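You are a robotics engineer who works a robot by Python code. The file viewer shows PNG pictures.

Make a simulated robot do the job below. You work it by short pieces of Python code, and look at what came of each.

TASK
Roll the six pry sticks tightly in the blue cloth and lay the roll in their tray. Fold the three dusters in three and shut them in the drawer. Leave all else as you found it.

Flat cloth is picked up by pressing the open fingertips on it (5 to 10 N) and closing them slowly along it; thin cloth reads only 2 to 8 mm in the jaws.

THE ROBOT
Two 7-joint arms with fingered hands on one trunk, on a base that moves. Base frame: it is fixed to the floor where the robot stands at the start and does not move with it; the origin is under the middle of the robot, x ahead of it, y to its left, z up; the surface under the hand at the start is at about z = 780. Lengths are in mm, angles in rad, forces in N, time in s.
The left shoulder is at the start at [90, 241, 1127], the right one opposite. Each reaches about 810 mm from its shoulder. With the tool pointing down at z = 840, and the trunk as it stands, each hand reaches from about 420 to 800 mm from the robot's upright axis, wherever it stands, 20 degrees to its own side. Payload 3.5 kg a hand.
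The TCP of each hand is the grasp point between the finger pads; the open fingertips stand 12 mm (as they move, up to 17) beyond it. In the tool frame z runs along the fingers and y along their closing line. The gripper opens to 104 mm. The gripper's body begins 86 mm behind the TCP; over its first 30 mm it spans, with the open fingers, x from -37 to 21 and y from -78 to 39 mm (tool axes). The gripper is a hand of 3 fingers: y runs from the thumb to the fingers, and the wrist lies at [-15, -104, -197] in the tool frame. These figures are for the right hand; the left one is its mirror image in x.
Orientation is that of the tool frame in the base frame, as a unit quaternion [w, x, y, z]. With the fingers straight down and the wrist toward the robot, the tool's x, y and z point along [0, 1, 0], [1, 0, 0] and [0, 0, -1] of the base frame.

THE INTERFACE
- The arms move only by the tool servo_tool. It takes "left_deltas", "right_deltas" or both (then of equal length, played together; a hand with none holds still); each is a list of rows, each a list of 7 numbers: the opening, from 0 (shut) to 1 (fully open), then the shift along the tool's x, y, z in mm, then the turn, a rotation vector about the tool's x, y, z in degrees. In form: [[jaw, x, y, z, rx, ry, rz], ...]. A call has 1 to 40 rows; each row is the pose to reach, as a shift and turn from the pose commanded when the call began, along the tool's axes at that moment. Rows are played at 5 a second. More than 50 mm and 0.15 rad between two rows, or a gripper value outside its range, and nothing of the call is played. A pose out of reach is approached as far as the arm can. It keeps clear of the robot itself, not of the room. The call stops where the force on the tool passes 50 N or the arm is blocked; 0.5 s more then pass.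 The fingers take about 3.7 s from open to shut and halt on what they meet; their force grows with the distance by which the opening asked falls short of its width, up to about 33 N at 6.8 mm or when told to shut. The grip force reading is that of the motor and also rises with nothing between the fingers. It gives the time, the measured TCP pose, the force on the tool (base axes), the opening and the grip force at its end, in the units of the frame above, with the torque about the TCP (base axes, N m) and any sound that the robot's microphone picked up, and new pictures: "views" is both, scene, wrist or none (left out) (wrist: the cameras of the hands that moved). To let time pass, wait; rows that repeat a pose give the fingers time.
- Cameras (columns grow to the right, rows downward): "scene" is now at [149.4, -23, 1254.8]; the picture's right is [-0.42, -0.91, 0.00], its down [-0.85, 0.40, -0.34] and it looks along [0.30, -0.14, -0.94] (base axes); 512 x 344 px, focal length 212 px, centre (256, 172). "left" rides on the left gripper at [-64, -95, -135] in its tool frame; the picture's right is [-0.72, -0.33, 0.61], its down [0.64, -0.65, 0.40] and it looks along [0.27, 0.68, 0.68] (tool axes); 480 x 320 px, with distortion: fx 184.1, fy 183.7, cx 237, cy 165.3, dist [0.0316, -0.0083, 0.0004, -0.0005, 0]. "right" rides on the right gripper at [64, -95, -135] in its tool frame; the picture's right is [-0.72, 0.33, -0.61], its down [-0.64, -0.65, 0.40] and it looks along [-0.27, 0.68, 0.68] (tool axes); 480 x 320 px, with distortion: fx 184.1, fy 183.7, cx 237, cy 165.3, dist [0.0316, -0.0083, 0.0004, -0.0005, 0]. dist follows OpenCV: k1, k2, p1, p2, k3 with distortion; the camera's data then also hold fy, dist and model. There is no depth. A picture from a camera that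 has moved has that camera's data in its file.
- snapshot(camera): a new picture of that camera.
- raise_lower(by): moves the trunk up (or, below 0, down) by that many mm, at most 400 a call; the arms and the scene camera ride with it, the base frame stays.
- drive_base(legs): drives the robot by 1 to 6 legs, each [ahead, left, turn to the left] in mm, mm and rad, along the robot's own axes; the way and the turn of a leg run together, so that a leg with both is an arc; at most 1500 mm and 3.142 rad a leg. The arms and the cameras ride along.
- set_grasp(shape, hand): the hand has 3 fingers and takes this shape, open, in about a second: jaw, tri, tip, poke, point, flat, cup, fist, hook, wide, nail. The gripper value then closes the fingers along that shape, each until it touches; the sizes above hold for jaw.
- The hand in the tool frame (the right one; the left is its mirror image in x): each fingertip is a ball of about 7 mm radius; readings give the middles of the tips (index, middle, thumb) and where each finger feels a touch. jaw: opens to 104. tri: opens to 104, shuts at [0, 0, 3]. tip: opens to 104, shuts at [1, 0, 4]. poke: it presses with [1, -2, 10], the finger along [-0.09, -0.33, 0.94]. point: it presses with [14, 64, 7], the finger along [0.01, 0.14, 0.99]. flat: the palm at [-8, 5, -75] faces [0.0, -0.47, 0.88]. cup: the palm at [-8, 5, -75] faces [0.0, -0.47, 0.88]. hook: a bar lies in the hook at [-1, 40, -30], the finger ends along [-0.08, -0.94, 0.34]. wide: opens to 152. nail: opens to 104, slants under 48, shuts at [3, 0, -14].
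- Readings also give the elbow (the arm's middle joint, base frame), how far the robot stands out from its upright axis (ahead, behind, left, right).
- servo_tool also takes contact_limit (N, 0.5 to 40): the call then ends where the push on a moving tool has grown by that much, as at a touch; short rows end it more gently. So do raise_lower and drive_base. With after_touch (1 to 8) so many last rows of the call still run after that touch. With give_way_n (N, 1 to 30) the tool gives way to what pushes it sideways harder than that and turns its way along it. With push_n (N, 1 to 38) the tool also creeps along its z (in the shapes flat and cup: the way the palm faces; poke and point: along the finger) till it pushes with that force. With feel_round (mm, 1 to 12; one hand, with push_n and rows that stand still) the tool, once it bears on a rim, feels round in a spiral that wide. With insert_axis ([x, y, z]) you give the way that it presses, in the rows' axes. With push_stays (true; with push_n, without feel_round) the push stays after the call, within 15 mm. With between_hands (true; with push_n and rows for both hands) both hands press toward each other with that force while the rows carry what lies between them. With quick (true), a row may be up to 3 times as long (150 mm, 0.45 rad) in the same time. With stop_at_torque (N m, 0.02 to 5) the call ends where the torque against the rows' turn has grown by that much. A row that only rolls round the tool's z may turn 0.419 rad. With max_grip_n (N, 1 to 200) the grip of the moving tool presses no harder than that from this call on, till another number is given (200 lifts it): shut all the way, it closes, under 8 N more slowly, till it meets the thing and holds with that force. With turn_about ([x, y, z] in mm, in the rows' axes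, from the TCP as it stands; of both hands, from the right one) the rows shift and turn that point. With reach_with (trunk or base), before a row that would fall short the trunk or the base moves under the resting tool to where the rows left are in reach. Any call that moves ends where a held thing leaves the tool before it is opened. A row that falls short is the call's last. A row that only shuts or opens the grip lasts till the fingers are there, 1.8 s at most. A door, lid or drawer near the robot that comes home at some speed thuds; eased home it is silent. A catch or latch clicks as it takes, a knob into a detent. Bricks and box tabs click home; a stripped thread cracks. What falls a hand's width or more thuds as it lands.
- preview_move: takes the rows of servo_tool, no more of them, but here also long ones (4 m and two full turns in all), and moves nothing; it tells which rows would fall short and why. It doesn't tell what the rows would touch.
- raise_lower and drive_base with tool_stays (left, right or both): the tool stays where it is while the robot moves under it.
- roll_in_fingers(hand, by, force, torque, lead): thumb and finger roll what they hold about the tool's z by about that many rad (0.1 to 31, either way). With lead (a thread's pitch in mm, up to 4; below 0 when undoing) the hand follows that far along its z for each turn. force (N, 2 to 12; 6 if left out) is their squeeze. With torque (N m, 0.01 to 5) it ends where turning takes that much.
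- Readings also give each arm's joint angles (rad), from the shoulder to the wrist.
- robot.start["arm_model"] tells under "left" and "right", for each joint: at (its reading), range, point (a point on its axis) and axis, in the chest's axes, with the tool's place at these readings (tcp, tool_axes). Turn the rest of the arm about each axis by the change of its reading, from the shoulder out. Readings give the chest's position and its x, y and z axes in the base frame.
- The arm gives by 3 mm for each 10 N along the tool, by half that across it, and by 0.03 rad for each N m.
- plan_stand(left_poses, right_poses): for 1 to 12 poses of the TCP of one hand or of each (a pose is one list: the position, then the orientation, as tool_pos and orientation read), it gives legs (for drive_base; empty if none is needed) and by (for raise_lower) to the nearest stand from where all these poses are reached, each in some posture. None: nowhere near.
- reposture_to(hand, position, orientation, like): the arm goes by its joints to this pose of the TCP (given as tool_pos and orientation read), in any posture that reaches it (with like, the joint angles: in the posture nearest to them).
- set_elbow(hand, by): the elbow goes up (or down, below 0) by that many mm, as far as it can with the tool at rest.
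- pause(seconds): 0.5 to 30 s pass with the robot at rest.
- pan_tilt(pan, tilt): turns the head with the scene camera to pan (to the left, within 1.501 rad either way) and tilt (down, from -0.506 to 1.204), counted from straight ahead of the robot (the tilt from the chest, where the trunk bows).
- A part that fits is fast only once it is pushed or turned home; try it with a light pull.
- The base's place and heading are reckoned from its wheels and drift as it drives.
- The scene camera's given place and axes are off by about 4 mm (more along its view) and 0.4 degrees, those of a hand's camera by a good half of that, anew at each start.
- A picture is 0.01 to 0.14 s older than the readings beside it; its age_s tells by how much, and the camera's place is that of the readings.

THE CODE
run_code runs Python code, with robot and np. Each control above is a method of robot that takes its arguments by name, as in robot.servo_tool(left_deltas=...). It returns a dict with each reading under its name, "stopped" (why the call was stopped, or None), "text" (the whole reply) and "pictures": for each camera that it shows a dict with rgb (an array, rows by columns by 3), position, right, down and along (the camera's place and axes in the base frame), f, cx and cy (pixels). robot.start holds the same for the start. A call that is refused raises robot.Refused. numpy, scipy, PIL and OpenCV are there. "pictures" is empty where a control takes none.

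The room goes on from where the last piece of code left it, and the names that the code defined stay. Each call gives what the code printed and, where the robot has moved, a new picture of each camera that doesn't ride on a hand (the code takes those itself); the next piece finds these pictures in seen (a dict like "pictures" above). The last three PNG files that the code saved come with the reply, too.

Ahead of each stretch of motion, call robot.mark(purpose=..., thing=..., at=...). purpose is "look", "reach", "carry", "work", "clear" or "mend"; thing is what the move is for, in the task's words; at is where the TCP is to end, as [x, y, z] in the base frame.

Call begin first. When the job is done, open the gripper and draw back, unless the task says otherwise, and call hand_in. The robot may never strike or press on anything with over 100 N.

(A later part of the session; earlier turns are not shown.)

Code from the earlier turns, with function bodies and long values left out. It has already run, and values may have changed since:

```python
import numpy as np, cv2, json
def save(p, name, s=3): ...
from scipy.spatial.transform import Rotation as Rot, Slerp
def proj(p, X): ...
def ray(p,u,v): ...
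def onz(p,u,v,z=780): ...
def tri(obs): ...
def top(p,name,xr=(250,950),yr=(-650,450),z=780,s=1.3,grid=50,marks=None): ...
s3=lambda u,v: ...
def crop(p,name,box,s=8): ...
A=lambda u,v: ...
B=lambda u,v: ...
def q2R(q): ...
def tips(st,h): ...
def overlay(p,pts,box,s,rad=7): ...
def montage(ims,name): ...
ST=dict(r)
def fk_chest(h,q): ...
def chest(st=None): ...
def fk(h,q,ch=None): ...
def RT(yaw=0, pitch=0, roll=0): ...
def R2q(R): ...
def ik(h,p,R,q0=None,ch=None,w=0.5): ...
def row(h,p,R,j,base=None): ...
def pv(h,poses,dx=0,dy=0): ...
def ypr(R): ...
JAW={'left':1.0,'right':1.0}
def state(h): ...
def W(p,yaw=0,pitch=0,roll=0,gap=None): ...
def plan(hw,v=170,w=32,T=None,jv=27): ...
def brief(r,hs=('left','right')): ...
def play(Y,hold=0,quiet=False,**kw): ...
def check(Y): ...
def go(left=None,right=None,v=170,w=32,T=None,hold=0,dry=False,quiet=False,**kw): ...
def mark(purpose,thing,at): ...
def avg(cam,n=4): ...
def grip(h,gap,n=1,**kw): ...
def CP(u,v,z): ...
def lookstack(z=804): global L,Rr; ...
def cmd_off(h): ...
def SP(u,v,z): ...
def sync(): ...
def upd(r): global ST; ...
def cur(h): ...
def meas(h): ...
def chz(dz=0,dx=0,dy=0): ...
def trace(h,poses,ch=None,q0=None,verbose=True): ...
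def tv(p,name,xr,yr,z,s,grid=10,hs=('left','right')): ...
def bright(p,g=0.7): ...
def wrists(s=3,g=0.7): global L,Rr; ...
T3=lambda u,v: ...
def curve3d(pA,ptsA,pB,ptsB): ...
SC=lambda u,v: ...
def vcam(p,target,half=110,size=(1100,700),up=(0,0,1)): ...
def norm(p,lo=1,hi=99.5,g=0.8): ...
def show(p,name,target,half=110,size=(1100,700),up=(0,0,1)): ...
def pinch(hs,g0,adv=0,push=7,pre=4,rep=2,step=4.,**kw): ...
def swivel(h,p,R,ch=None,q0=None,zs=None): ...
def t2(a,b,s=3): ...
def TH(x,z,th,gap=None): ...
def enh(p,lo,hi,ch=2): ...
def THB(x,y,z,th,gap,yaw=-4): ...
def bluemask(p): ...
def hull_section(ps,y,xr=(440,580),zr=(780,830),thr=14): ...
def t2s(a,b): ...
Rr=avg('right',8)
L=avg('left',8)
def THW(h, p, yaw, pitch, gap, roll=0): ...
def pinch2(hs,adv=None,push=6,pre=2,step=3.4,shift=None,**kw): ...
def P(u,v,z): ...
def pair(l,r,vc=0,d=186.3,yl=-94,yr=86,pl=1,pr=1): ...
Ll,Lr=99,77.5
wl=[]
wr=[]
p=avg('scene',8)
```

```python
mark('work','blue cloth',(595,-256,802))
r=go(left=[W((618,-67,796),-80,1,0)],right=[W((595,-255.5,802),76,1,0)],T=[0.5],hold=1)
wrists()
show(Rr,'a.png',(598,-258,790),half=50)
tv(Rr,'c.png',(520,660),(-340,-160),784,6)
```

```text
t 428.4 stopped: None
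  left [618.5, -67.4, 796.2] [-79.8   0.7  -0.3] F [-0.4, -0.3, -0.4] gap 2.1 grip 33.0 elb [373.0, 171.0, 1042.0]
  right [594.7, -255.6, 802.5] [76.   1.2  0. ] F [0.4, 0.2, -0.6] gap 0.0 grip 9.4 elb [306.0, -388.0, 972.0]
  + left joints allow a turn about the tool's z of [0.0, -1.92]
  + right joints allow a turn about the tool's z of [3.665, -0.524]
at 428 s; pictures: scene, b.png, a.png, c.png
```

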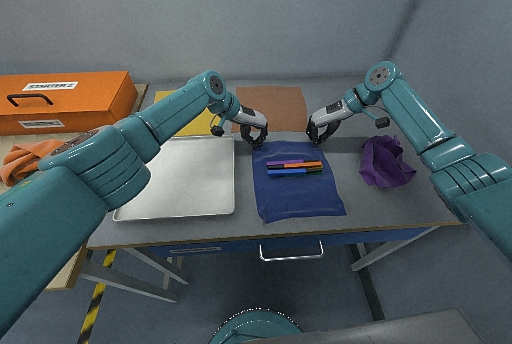

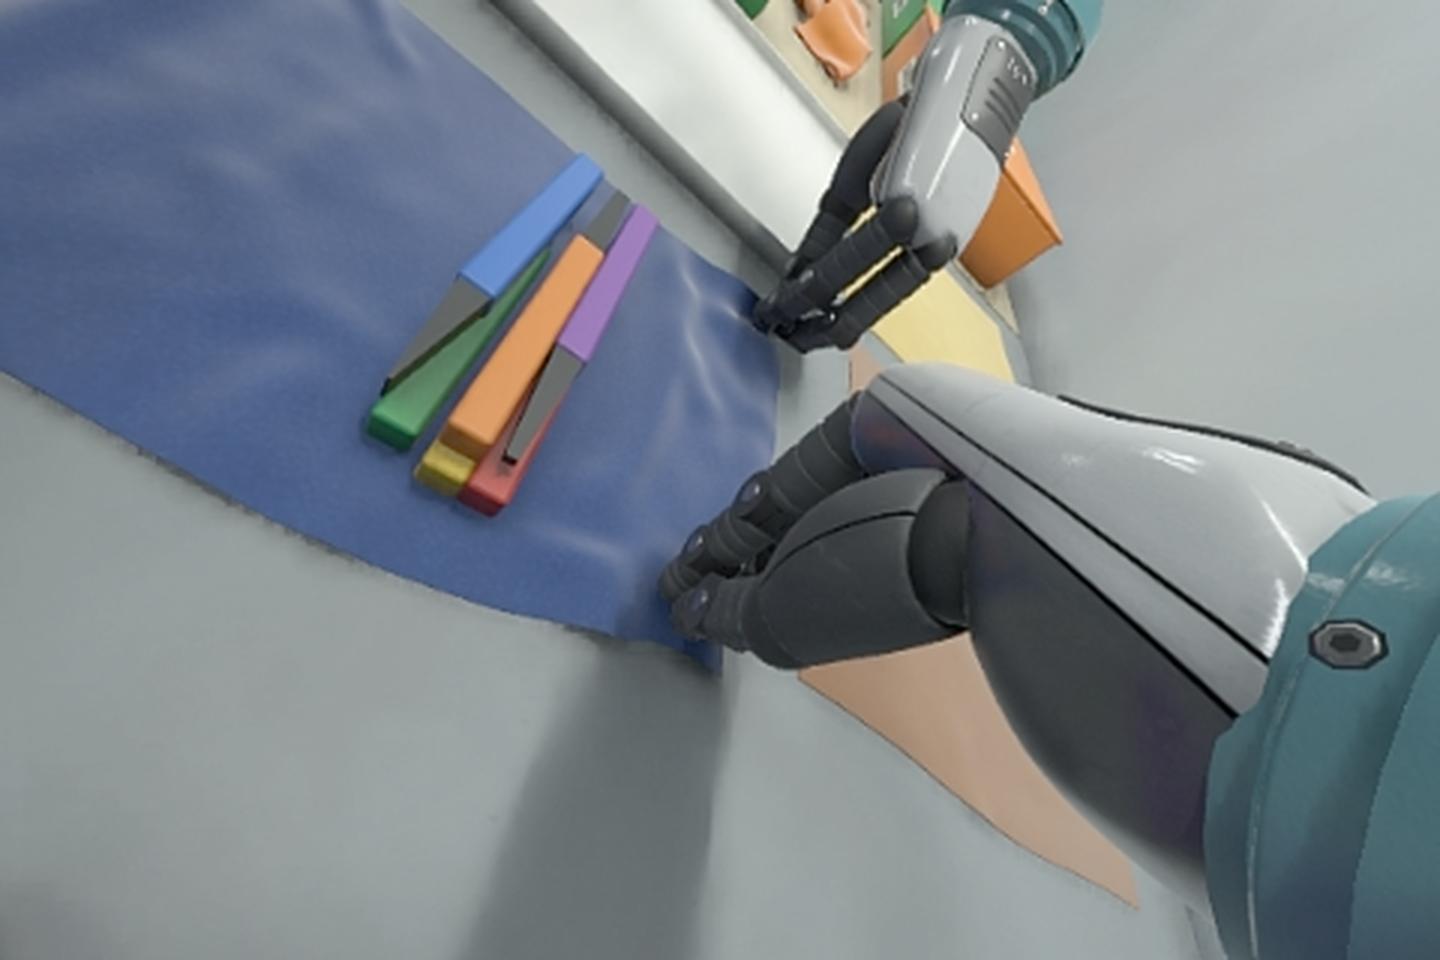

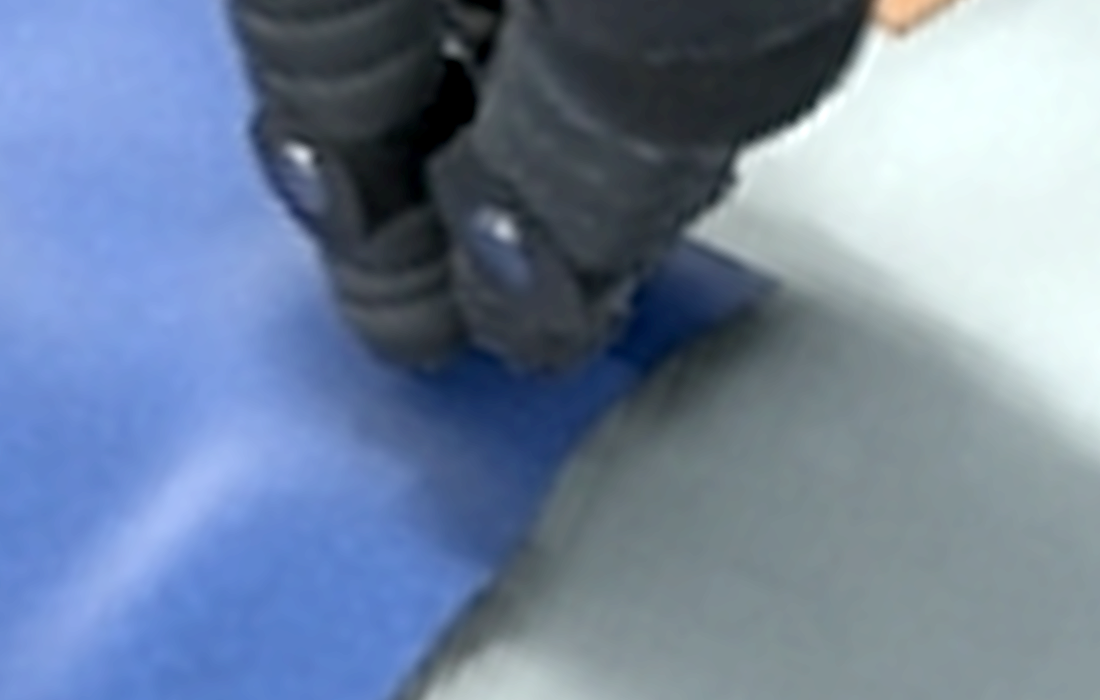

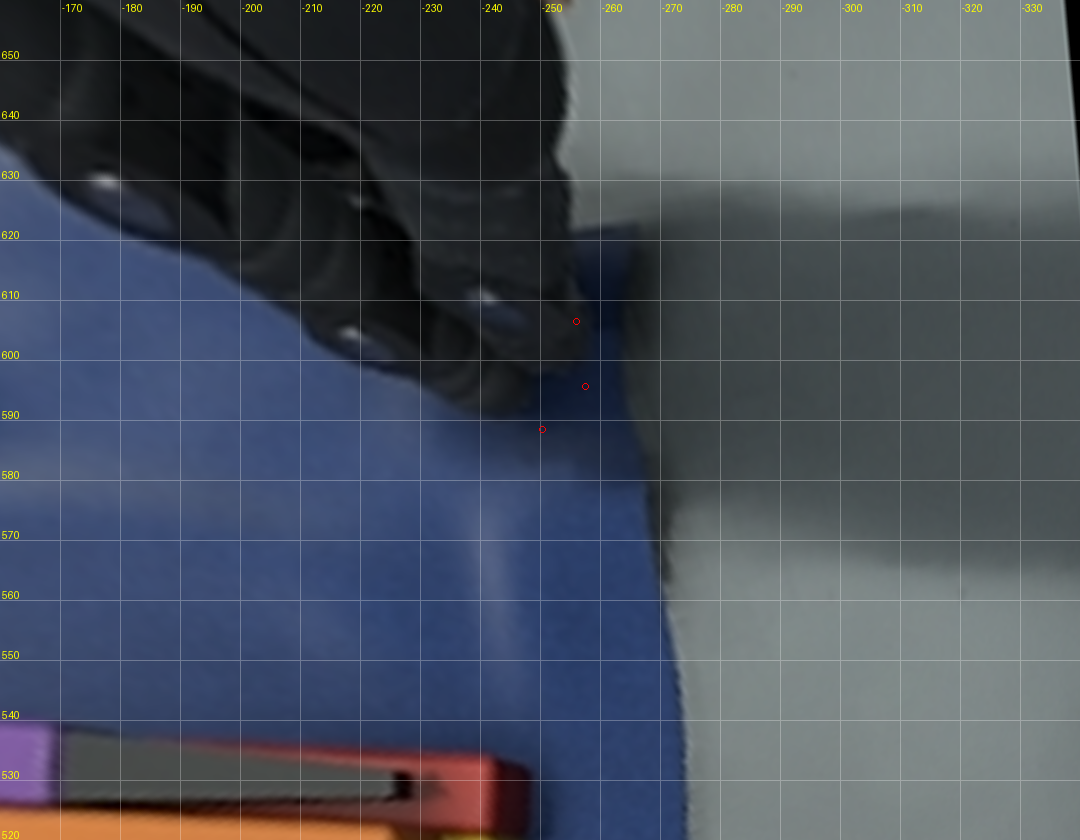

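```python
mark('mend','blue cloth',(604,-232,792))
JAW['right']=0
r=go(right=[W((600,-246,805),81,1,0,gap=24),W((603,-241,801),84,1,0,gap=34),W((603,-241,795),84,1,0,gap=34)],T=[0.9,0.5,0.4])
print(tips(ST,'right'))
r=pinch2(['right'],adv={'right':12},push=7,pre=3)
wrists()
show(Rr,'a.png',(603,-240,790),half=50)
```

```text
t 430.8 stopped: None
  right [603.1, -241.0, 794.7] [83.9  0.7  0. ] F [0.2, -0.2, 0.2] gap 33.6 grip 0.0 elb [328.0, -364.0, 983.0]
  + right joints allow a turn about the tool's z of [3.491, -0.349]
[[ 600.75871053 -216.67072037  791.08966534]
 [ 617.53216879 -218.7559129   790.97533986]
 [ 600.48204259 -266.53093303  791.59230671]]
t 434.1 stopped: None
  right [605.0, -229.4, 791.6] [83.8  0.9 -0.1] F [-0.3, -1.8, 8.2] gap 3.6 grip 32.8 elb [329.0, -357.0, 981.0]
  + left_mean force [-0.05, -0.35, -0.2]
  + right_mean force [-0.19, -2.41, 8.02]
  + right joints allow a turn about the tool's z of [3.491, -0.349]
at 434 s; pictures: scene, b.png, a.png
```

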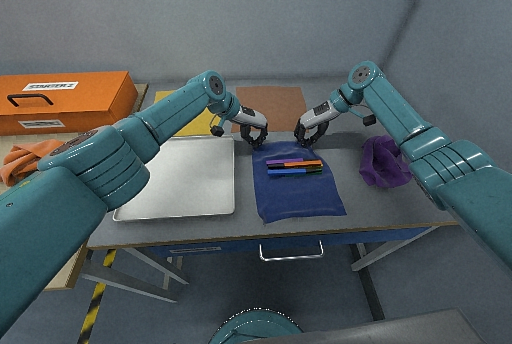

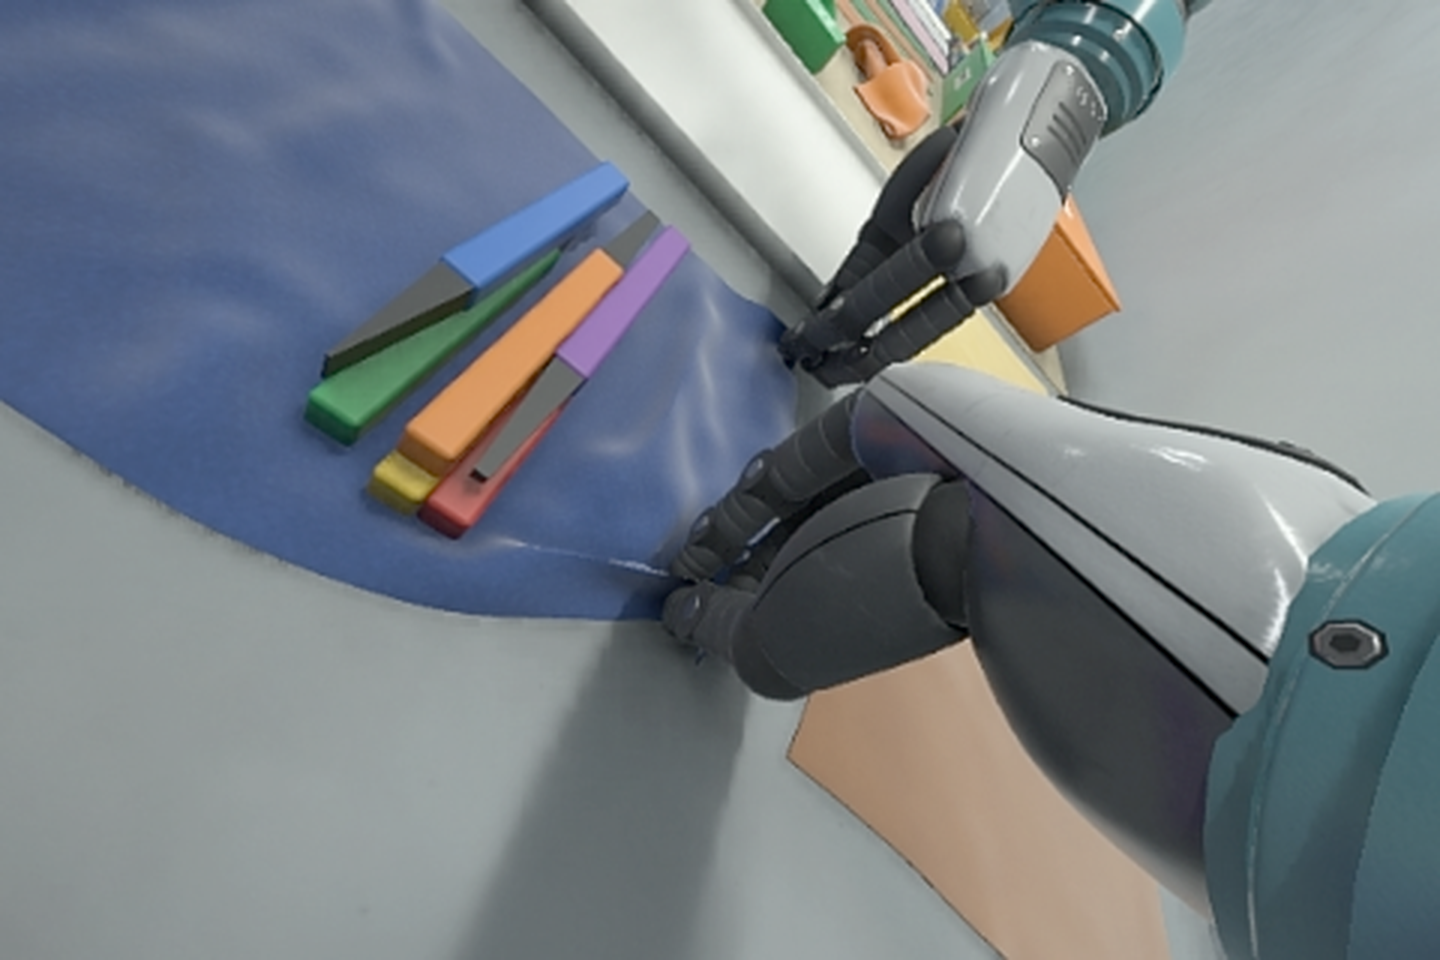

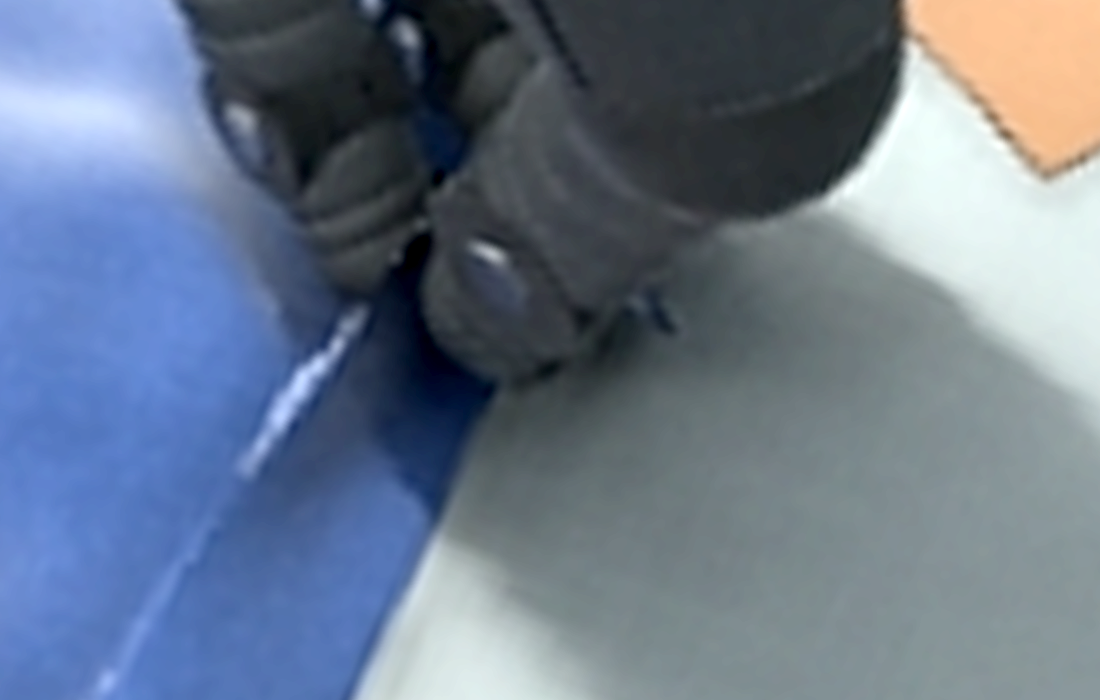

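```python
L=avg('left')
top(L,'a.png',xr=(470,570),yr=(-270,-70),z=806,s=6,grid=10)
top(Rr,'b.png',xr=(470,570),yr=(-270,-70),z=806,s=6,grid=10)
top(Rr,'c.png',xr=(470,570),yr=(-270,-70),z=795,s=6,grid=10)
print(tips(ST,'left'),tips(ST,'right'))
```

```text
[[612.16432698 -71.8957008  793.47615015]
 [626.92770534 -70.34231917 794.41405472]
 [618.65841074 -67.22670801 797.2000436 ]] [[ 598.74446174 -220.32883488  788.92563942]
 [ 617.67232058 -225.71958017  790.09441009]
 [ 602.70412035 -232.95827577  790.63687479]]
at 434 s; pictures: a.png, b.png, c.png
```

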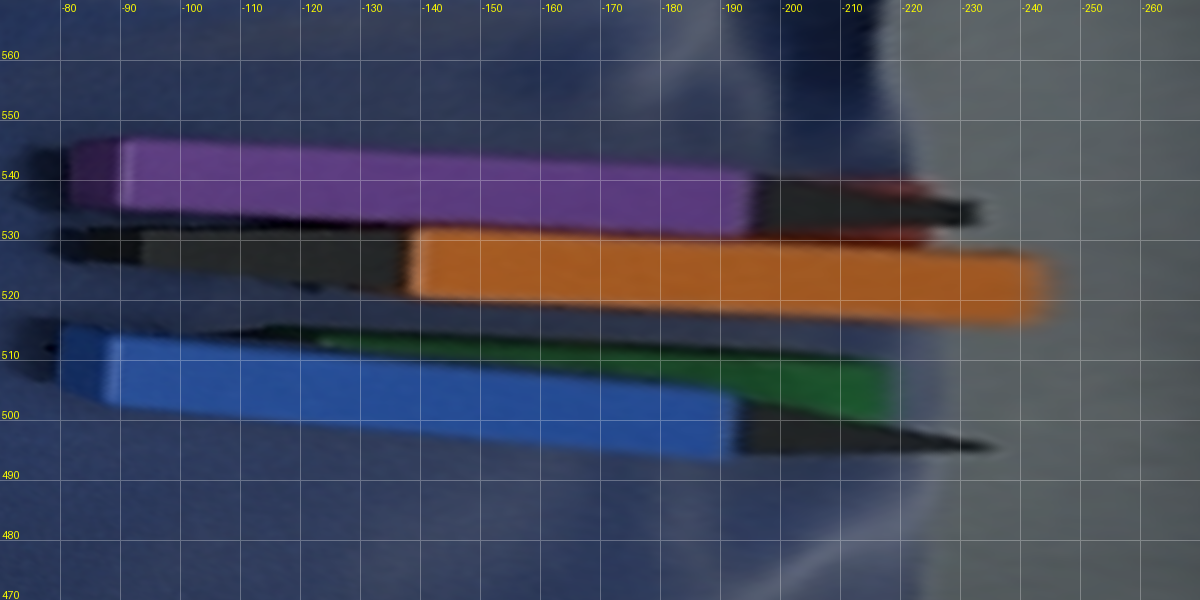

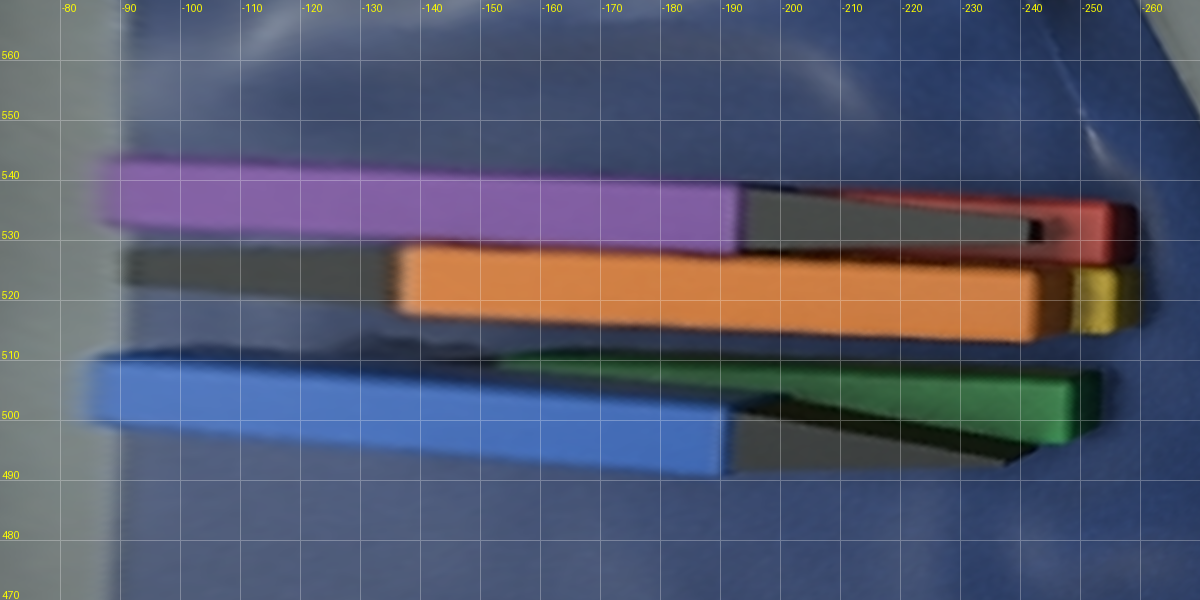

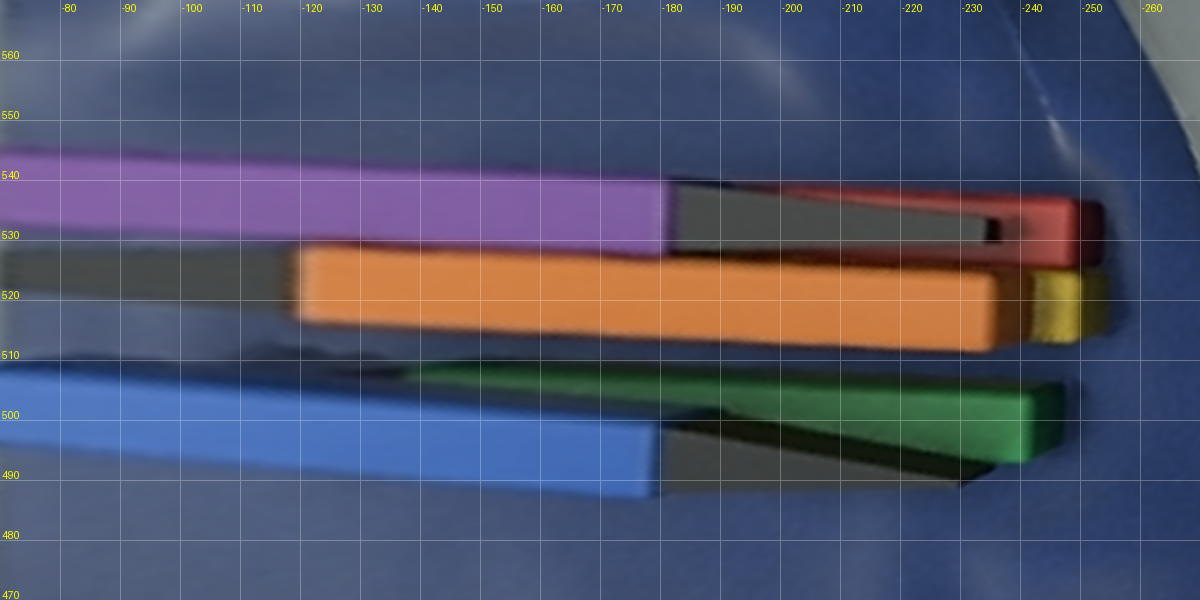

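```python
ya=np.radians(-3); U=np.array([np.cos(ya),np.sin(ya)]); V=np.array([-np.sin(ya),np.cos(ya)]); O=np.array([541.5,-167.])
def MW(h,u,v,z,yaw,tilt=0,gap=None,off=None):
    # waypoint from the middle fingertip's centre; tilt>0: fingertips lean ahead (about the v axis)
    R=Rot.from_rotvec(-np.radians(tilt)*np.r_[V,0]).as_matrix()@RT(yaw,1,0)
    m=np.array([10 if h=='left' else -11.5,5,2.]) if off is None else np.array(off,float)
    return W(P(u,v,z)-R@m,*ypr(R),gap=gap)
print(ST['left_fingertips'],ST['right_fingertips'])
wl=[MW('left',76,100,808,-78,0),MW('left',62,99,832,-70,4),MW('left',35,98.5,854,-60,8),MW('left',0,98,865,-52,10),MW('left',-30,98,862,-48,10)]
wr=[MW('right',75,-55,806,80,0),MW('right',61,-56,831,70,4),MW('right',34,-56.5,853,58,8),MW('right',0,-57,863,48,10),MW('right',-30,-57,860,44,10)]
print(np.round(wl)); print(np.round(wr))
mark('work','blue cloth',wr[-1])
r=go(left=wl,right=wr,T=[0.5,0.5,0.6,0.6,0.6])
wrists()
p=avg('scene',6); show(p,'c.png',(510,-162,820),half=140)
```

```text
[[-6.3, 3.8, 3.2], [8.5, 4.9, 2.2], [0.9, 0.4, -0.6]] [[7.2, 8.3, 2.8], [-12.2, 5.0, 1.6], [1.9, -3.8, 0.9]]
[[612. -68. 810. -78.   1.   0.  nan]
 [597. -70. 833. -70.   3.   4.  nan]
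 [570. -71. 854. -60.   5.   7.  nan]
 [535. -71. 865. -53.   8.   8.  nan]
 [506. -71. 862. -49.   8.   7.  nan]]
[[ 601. -229.  808.   80.    1.    0.   nan]
 [ 587. -227.  832.   70.    2.   -4.   nan]
 [ 560. -223.  853.   58.    5.   -7.   nan]
 [ 526. -220.  863.   49.    7.   -8.   nan]
 [ 497. -218.  860.   45.    8.   -7.   nan]]
t 437.3 stopped: None
  left [505.8, -69.7, 861.7] [-48.9   7.9   7.3] F [0.1, -0.7, -0.2] gap 1.8 grip 33.1 elb [377.0, 300.0, 1047.0]
  right [497.2, -217.7, 860.1] [44.6  7.6 -7.2] F [0.5, 0.4, -0.4] gap 1.8 grip 32.9 elb [189.0, -453.0, 934.0]
  + left joints allow a turn about the tool's z of [2.269, -2.269]
  + right joints allow a turn about the tool's z of [1.92, -3.491]
at 438 s; pictures: scene, a.png, b.png, c.png
```

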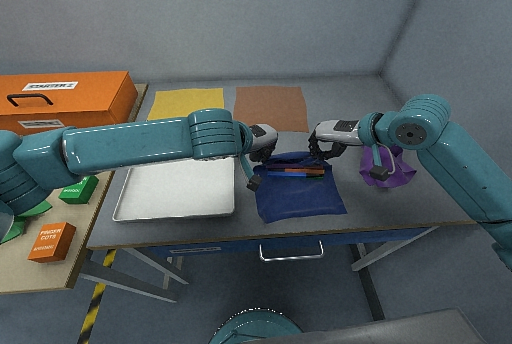

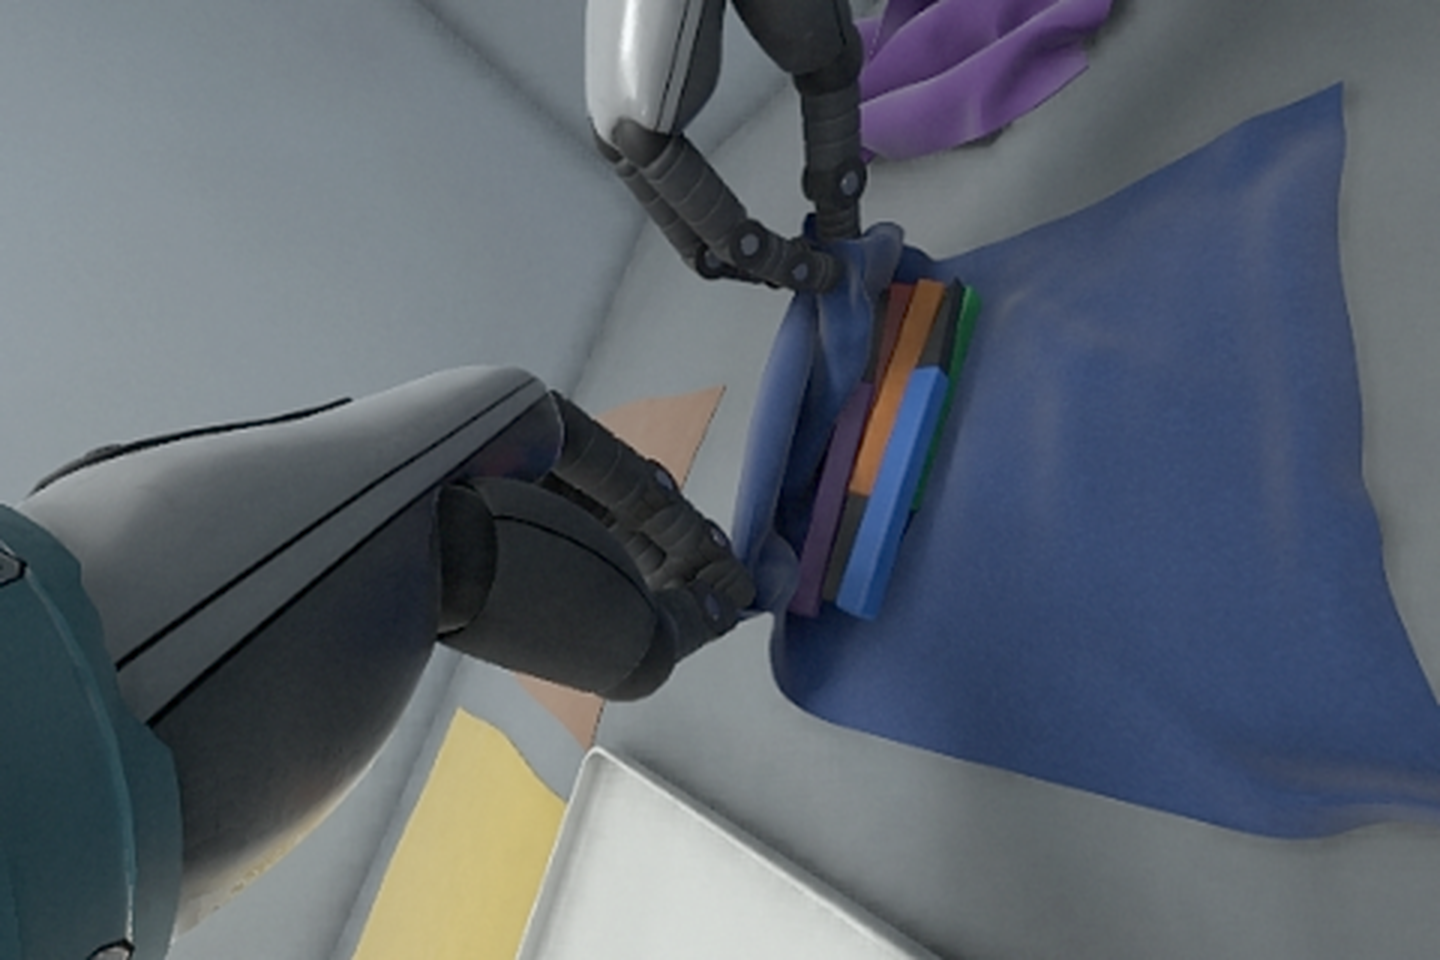

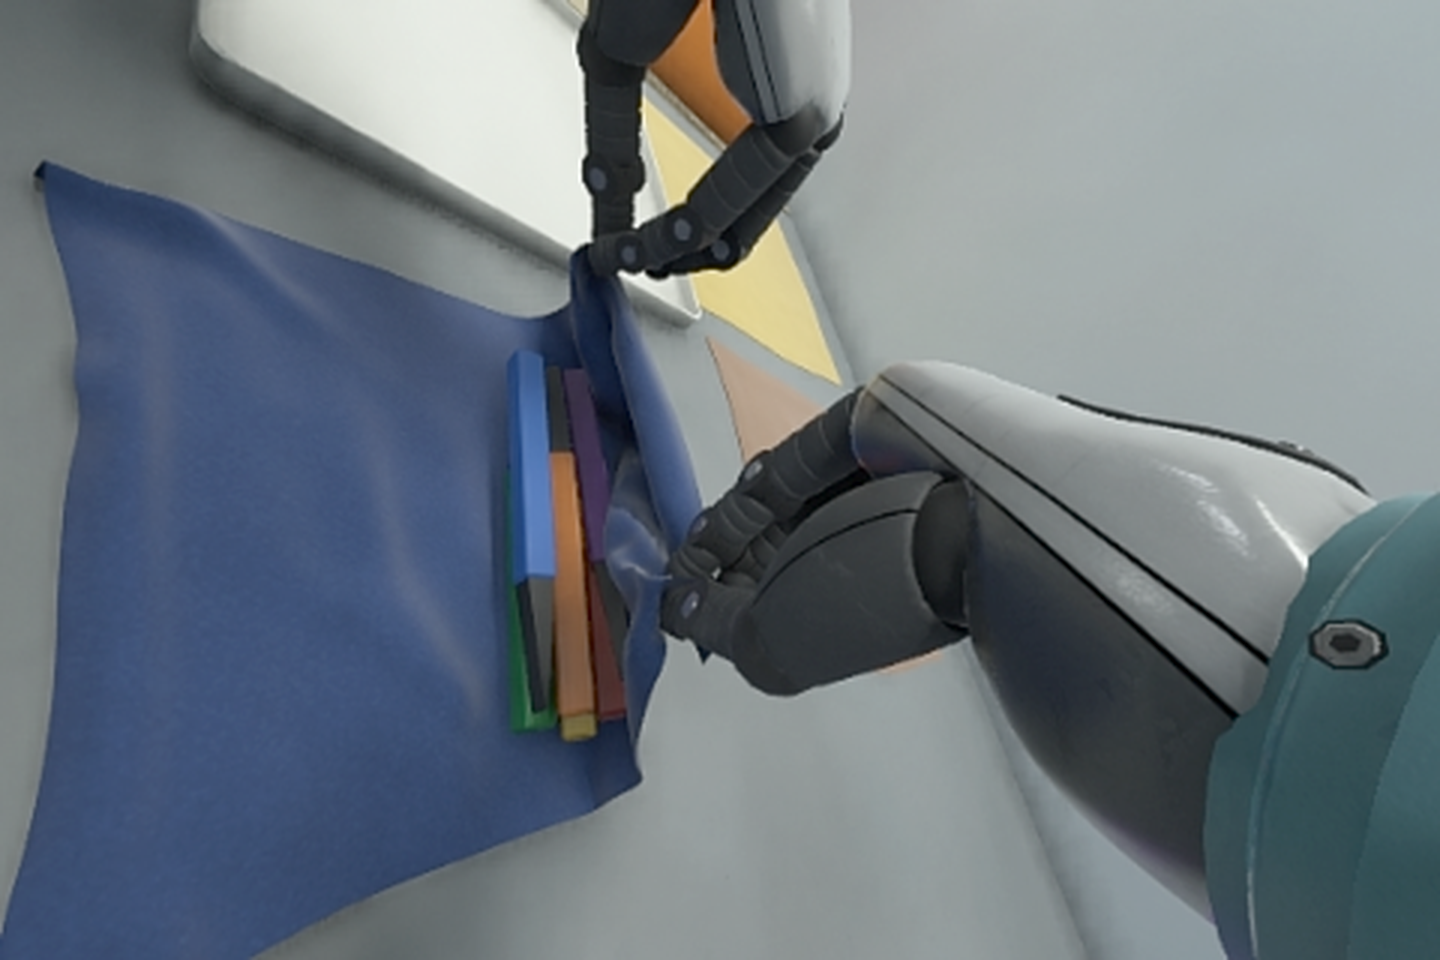

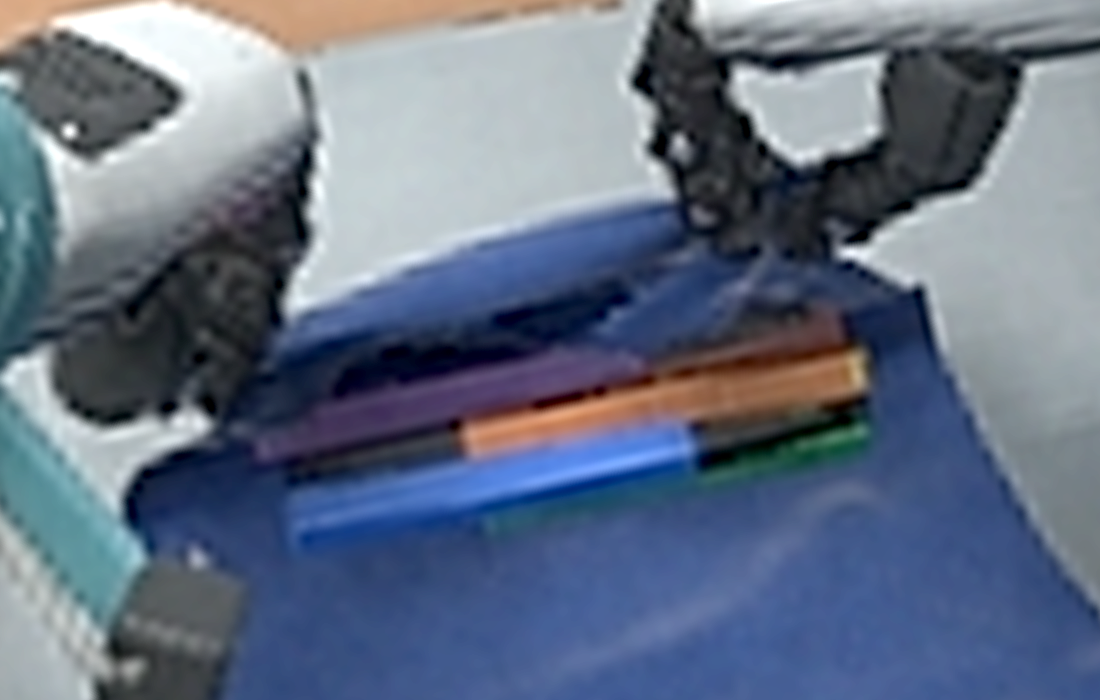

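```python
L=avg('left',8); Rr=avg('right',8)
show(L,'a.png',(520,-140,840),half=95)
show(Rr,'b.png',(520,-160,835),half=95)
print(tips(ST,'left'),tips(ST,'right'))
for nm,a,b in [('band near',(790,410),(640,420)),('band far',(752,410),(668,420)),('blue end',(862,600),(527,358)),('green end',(968,290),(530,728))]:
    print(nm,t2(a,b))
```

```text
[[504.23724829 -76.78827002 858.28177894]
 [515.65322975 -67.7392465  861.28852809]
 [508.17865445 -68.77082127 862.74337429]] [[ 498.21959465 -207.15134136  855.85073798]
 [ 508.39250108 -221.12026966  860.72423949]
 [ 493.37978265 -218.97788227  858.4773613 ]]
band near (array([ 506.95516771, -145.69390054,  853.37788323]), array([0.7, 0.7]))
band far (array([ 519.48283528, -145.68951247,  858.70825479]), array([2.5, 2.5]))
blue end (array([501.27734723, -88.91123633, 804.64241978]), array([0.8, 0.8]))
green end (array([ 480.3095145 , -237.97172974,  789.60162703]), array([0.7, 0.7]))
at 438 s; pictures: a.png, b.png
```

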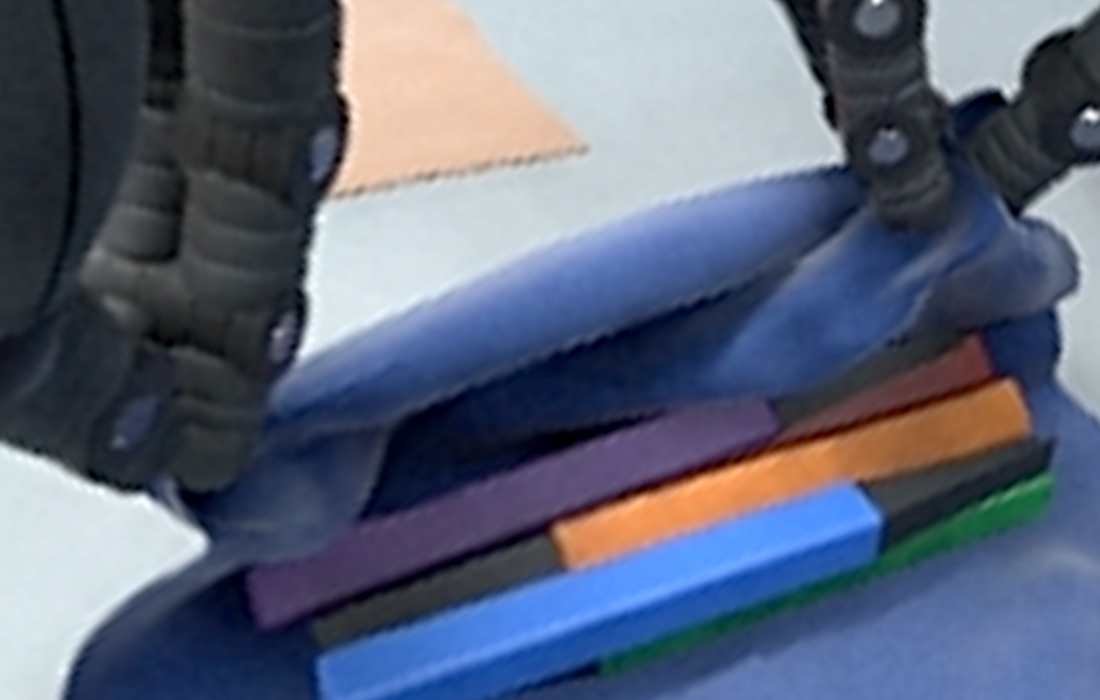

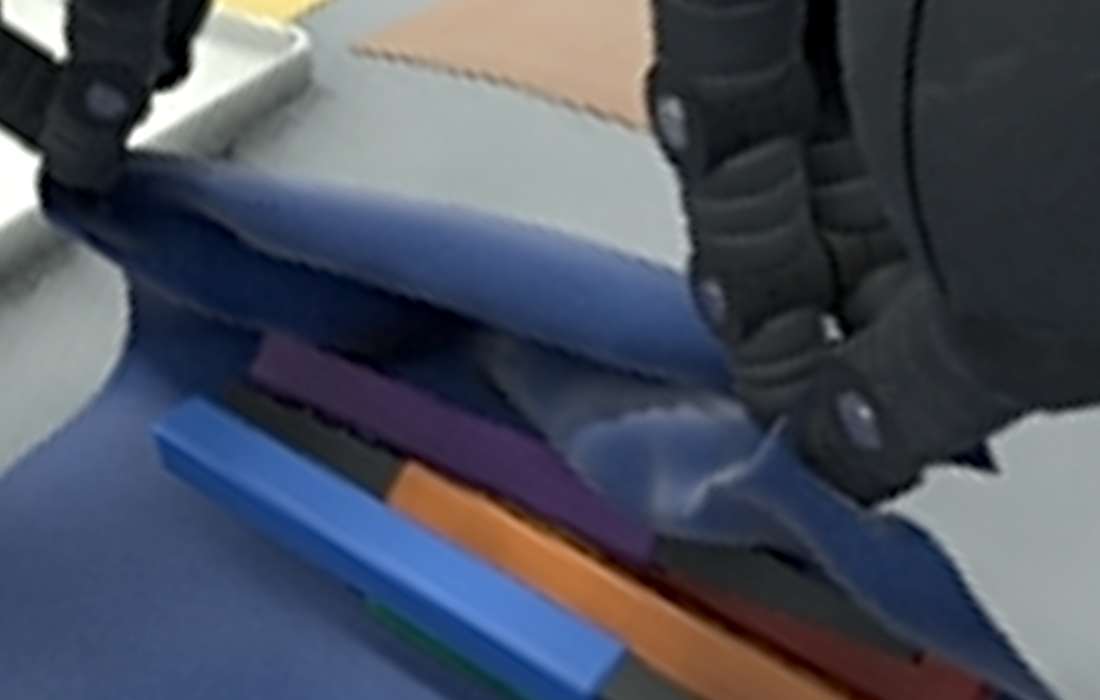

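```python
top(L,'a.png',xr=(450,560),yr=(-290,-50),z=806,s=5,grid=10)
top(Rr,'b.png',xr=(450,560),yr=(-290,-50),z=806,s=5,grid=10)
top(Rr,'c.png',xr=(450,560),yr=(-290,-50),z=784,s=5,grid=10)
```

```text
at 438 s; pictures: a.png, b.png, c.png
```

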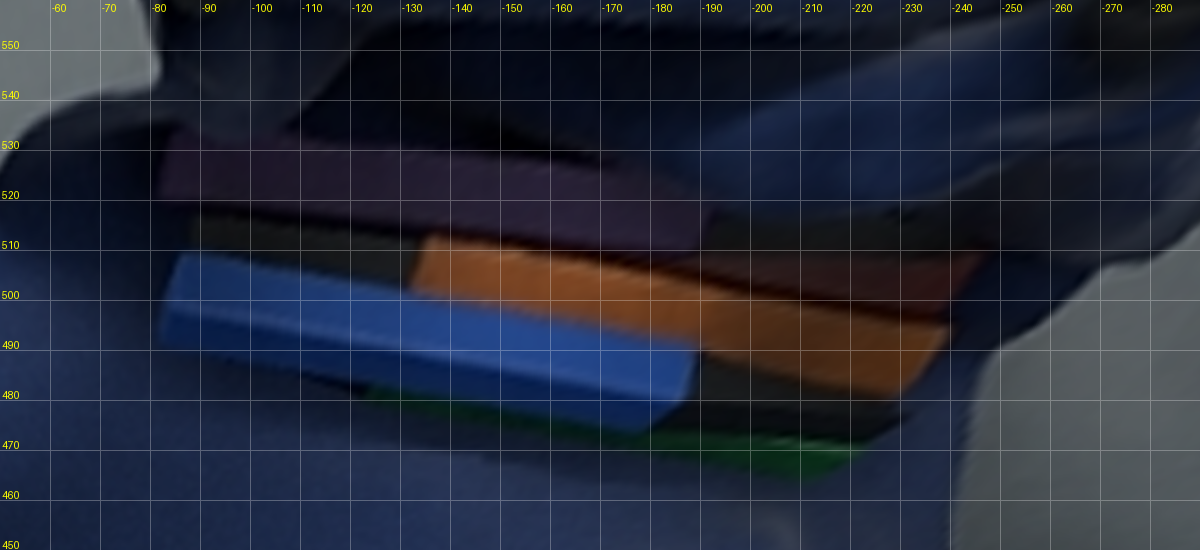

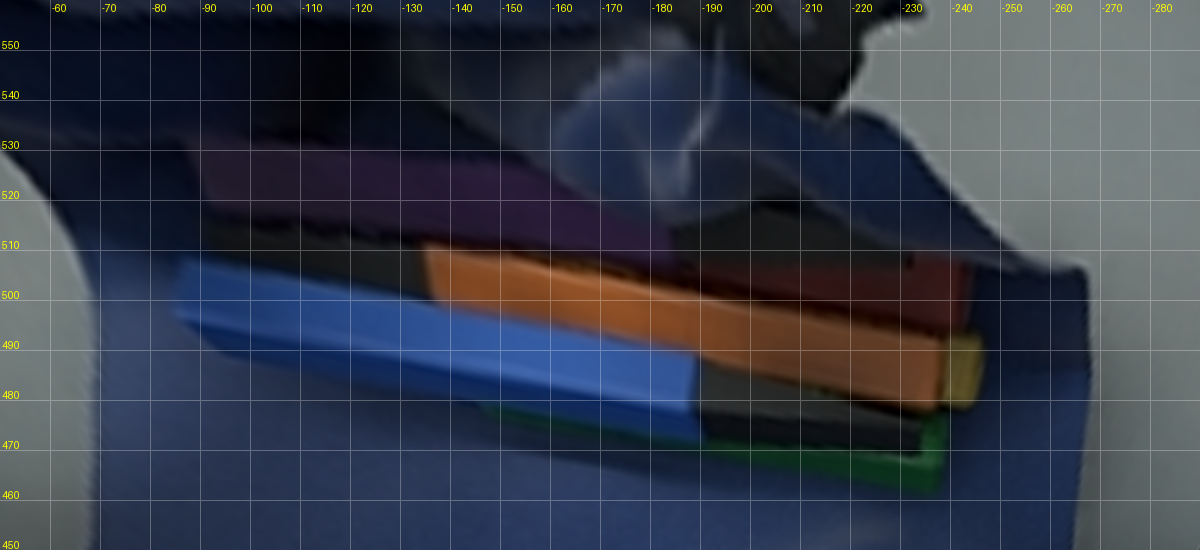

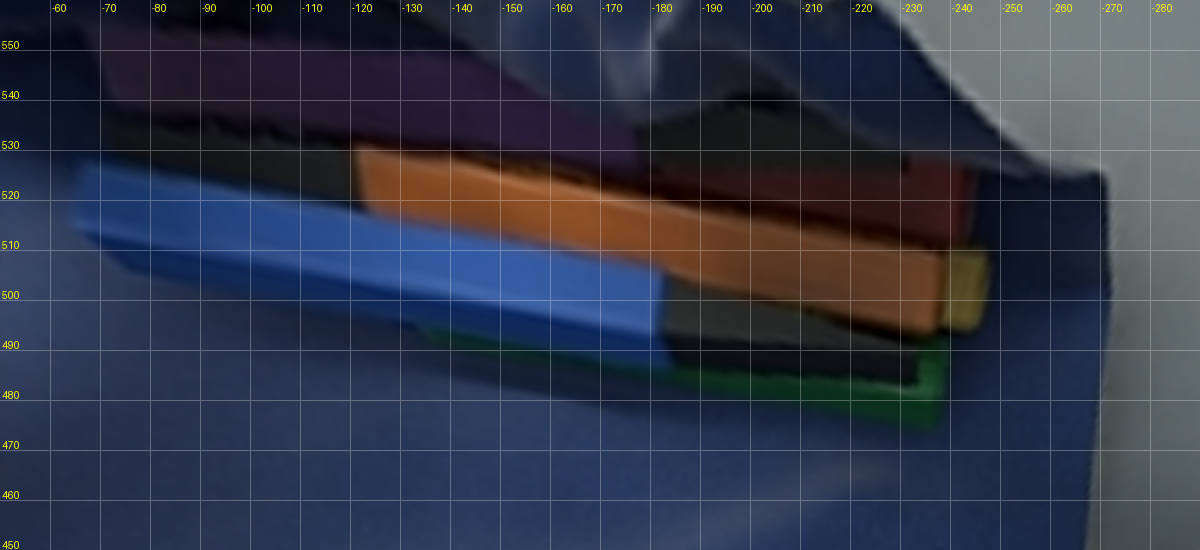

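```python
def MX(h,p,yaw,tilt=0,gap=None,off=None):
    d=np.array(p[:2],float)-O
    return MW(h,d@U,d@V,p[2],yaw,tilt,gap,off)
wl=[MX('left',(496,-66.5,852),-48,13),MX('left',(480,-65.5,832),-48,16),MX('left',(473,-65,808),-48,18)]
wr=[MX('right',(484,-220,851),44,13),MX('right',(466,-219,833),44,16),MX('right',(458,-218.5,812),44,18)]
mark('work','blue cloth',wr[-1])
r=go(left=wl,right=wr,T=[0.5,0.5,0.7],contact_limit=4)
wrists()
p=avg('scene',6); show(p,'c.png',(490,-162,800),half=140)
```

```text
t 441.7 stopped: None
  left [461.9, -68.7, 806.4] [-49.9  13.6  12.5] F [-0.6, -0.6, 1.1] gap 1.8 grip 32.4 elb [357.0, 304.0, 997.0]
  right [446.0, -214.0, 810.2] [ 45.8  12.9 -13.9] F [0.7, 0.5, 0.3] gap 1.8 grip 33.0 elb [105.0, -464.0, 922.0]
  + left joints allow a turn about the tool's z of [0.873, -1.396]
  + right joints allow a turn about the tool's z of [1.222, -4.538]
at 442 s; pictures: scene, a.png, b.png, c.png
```

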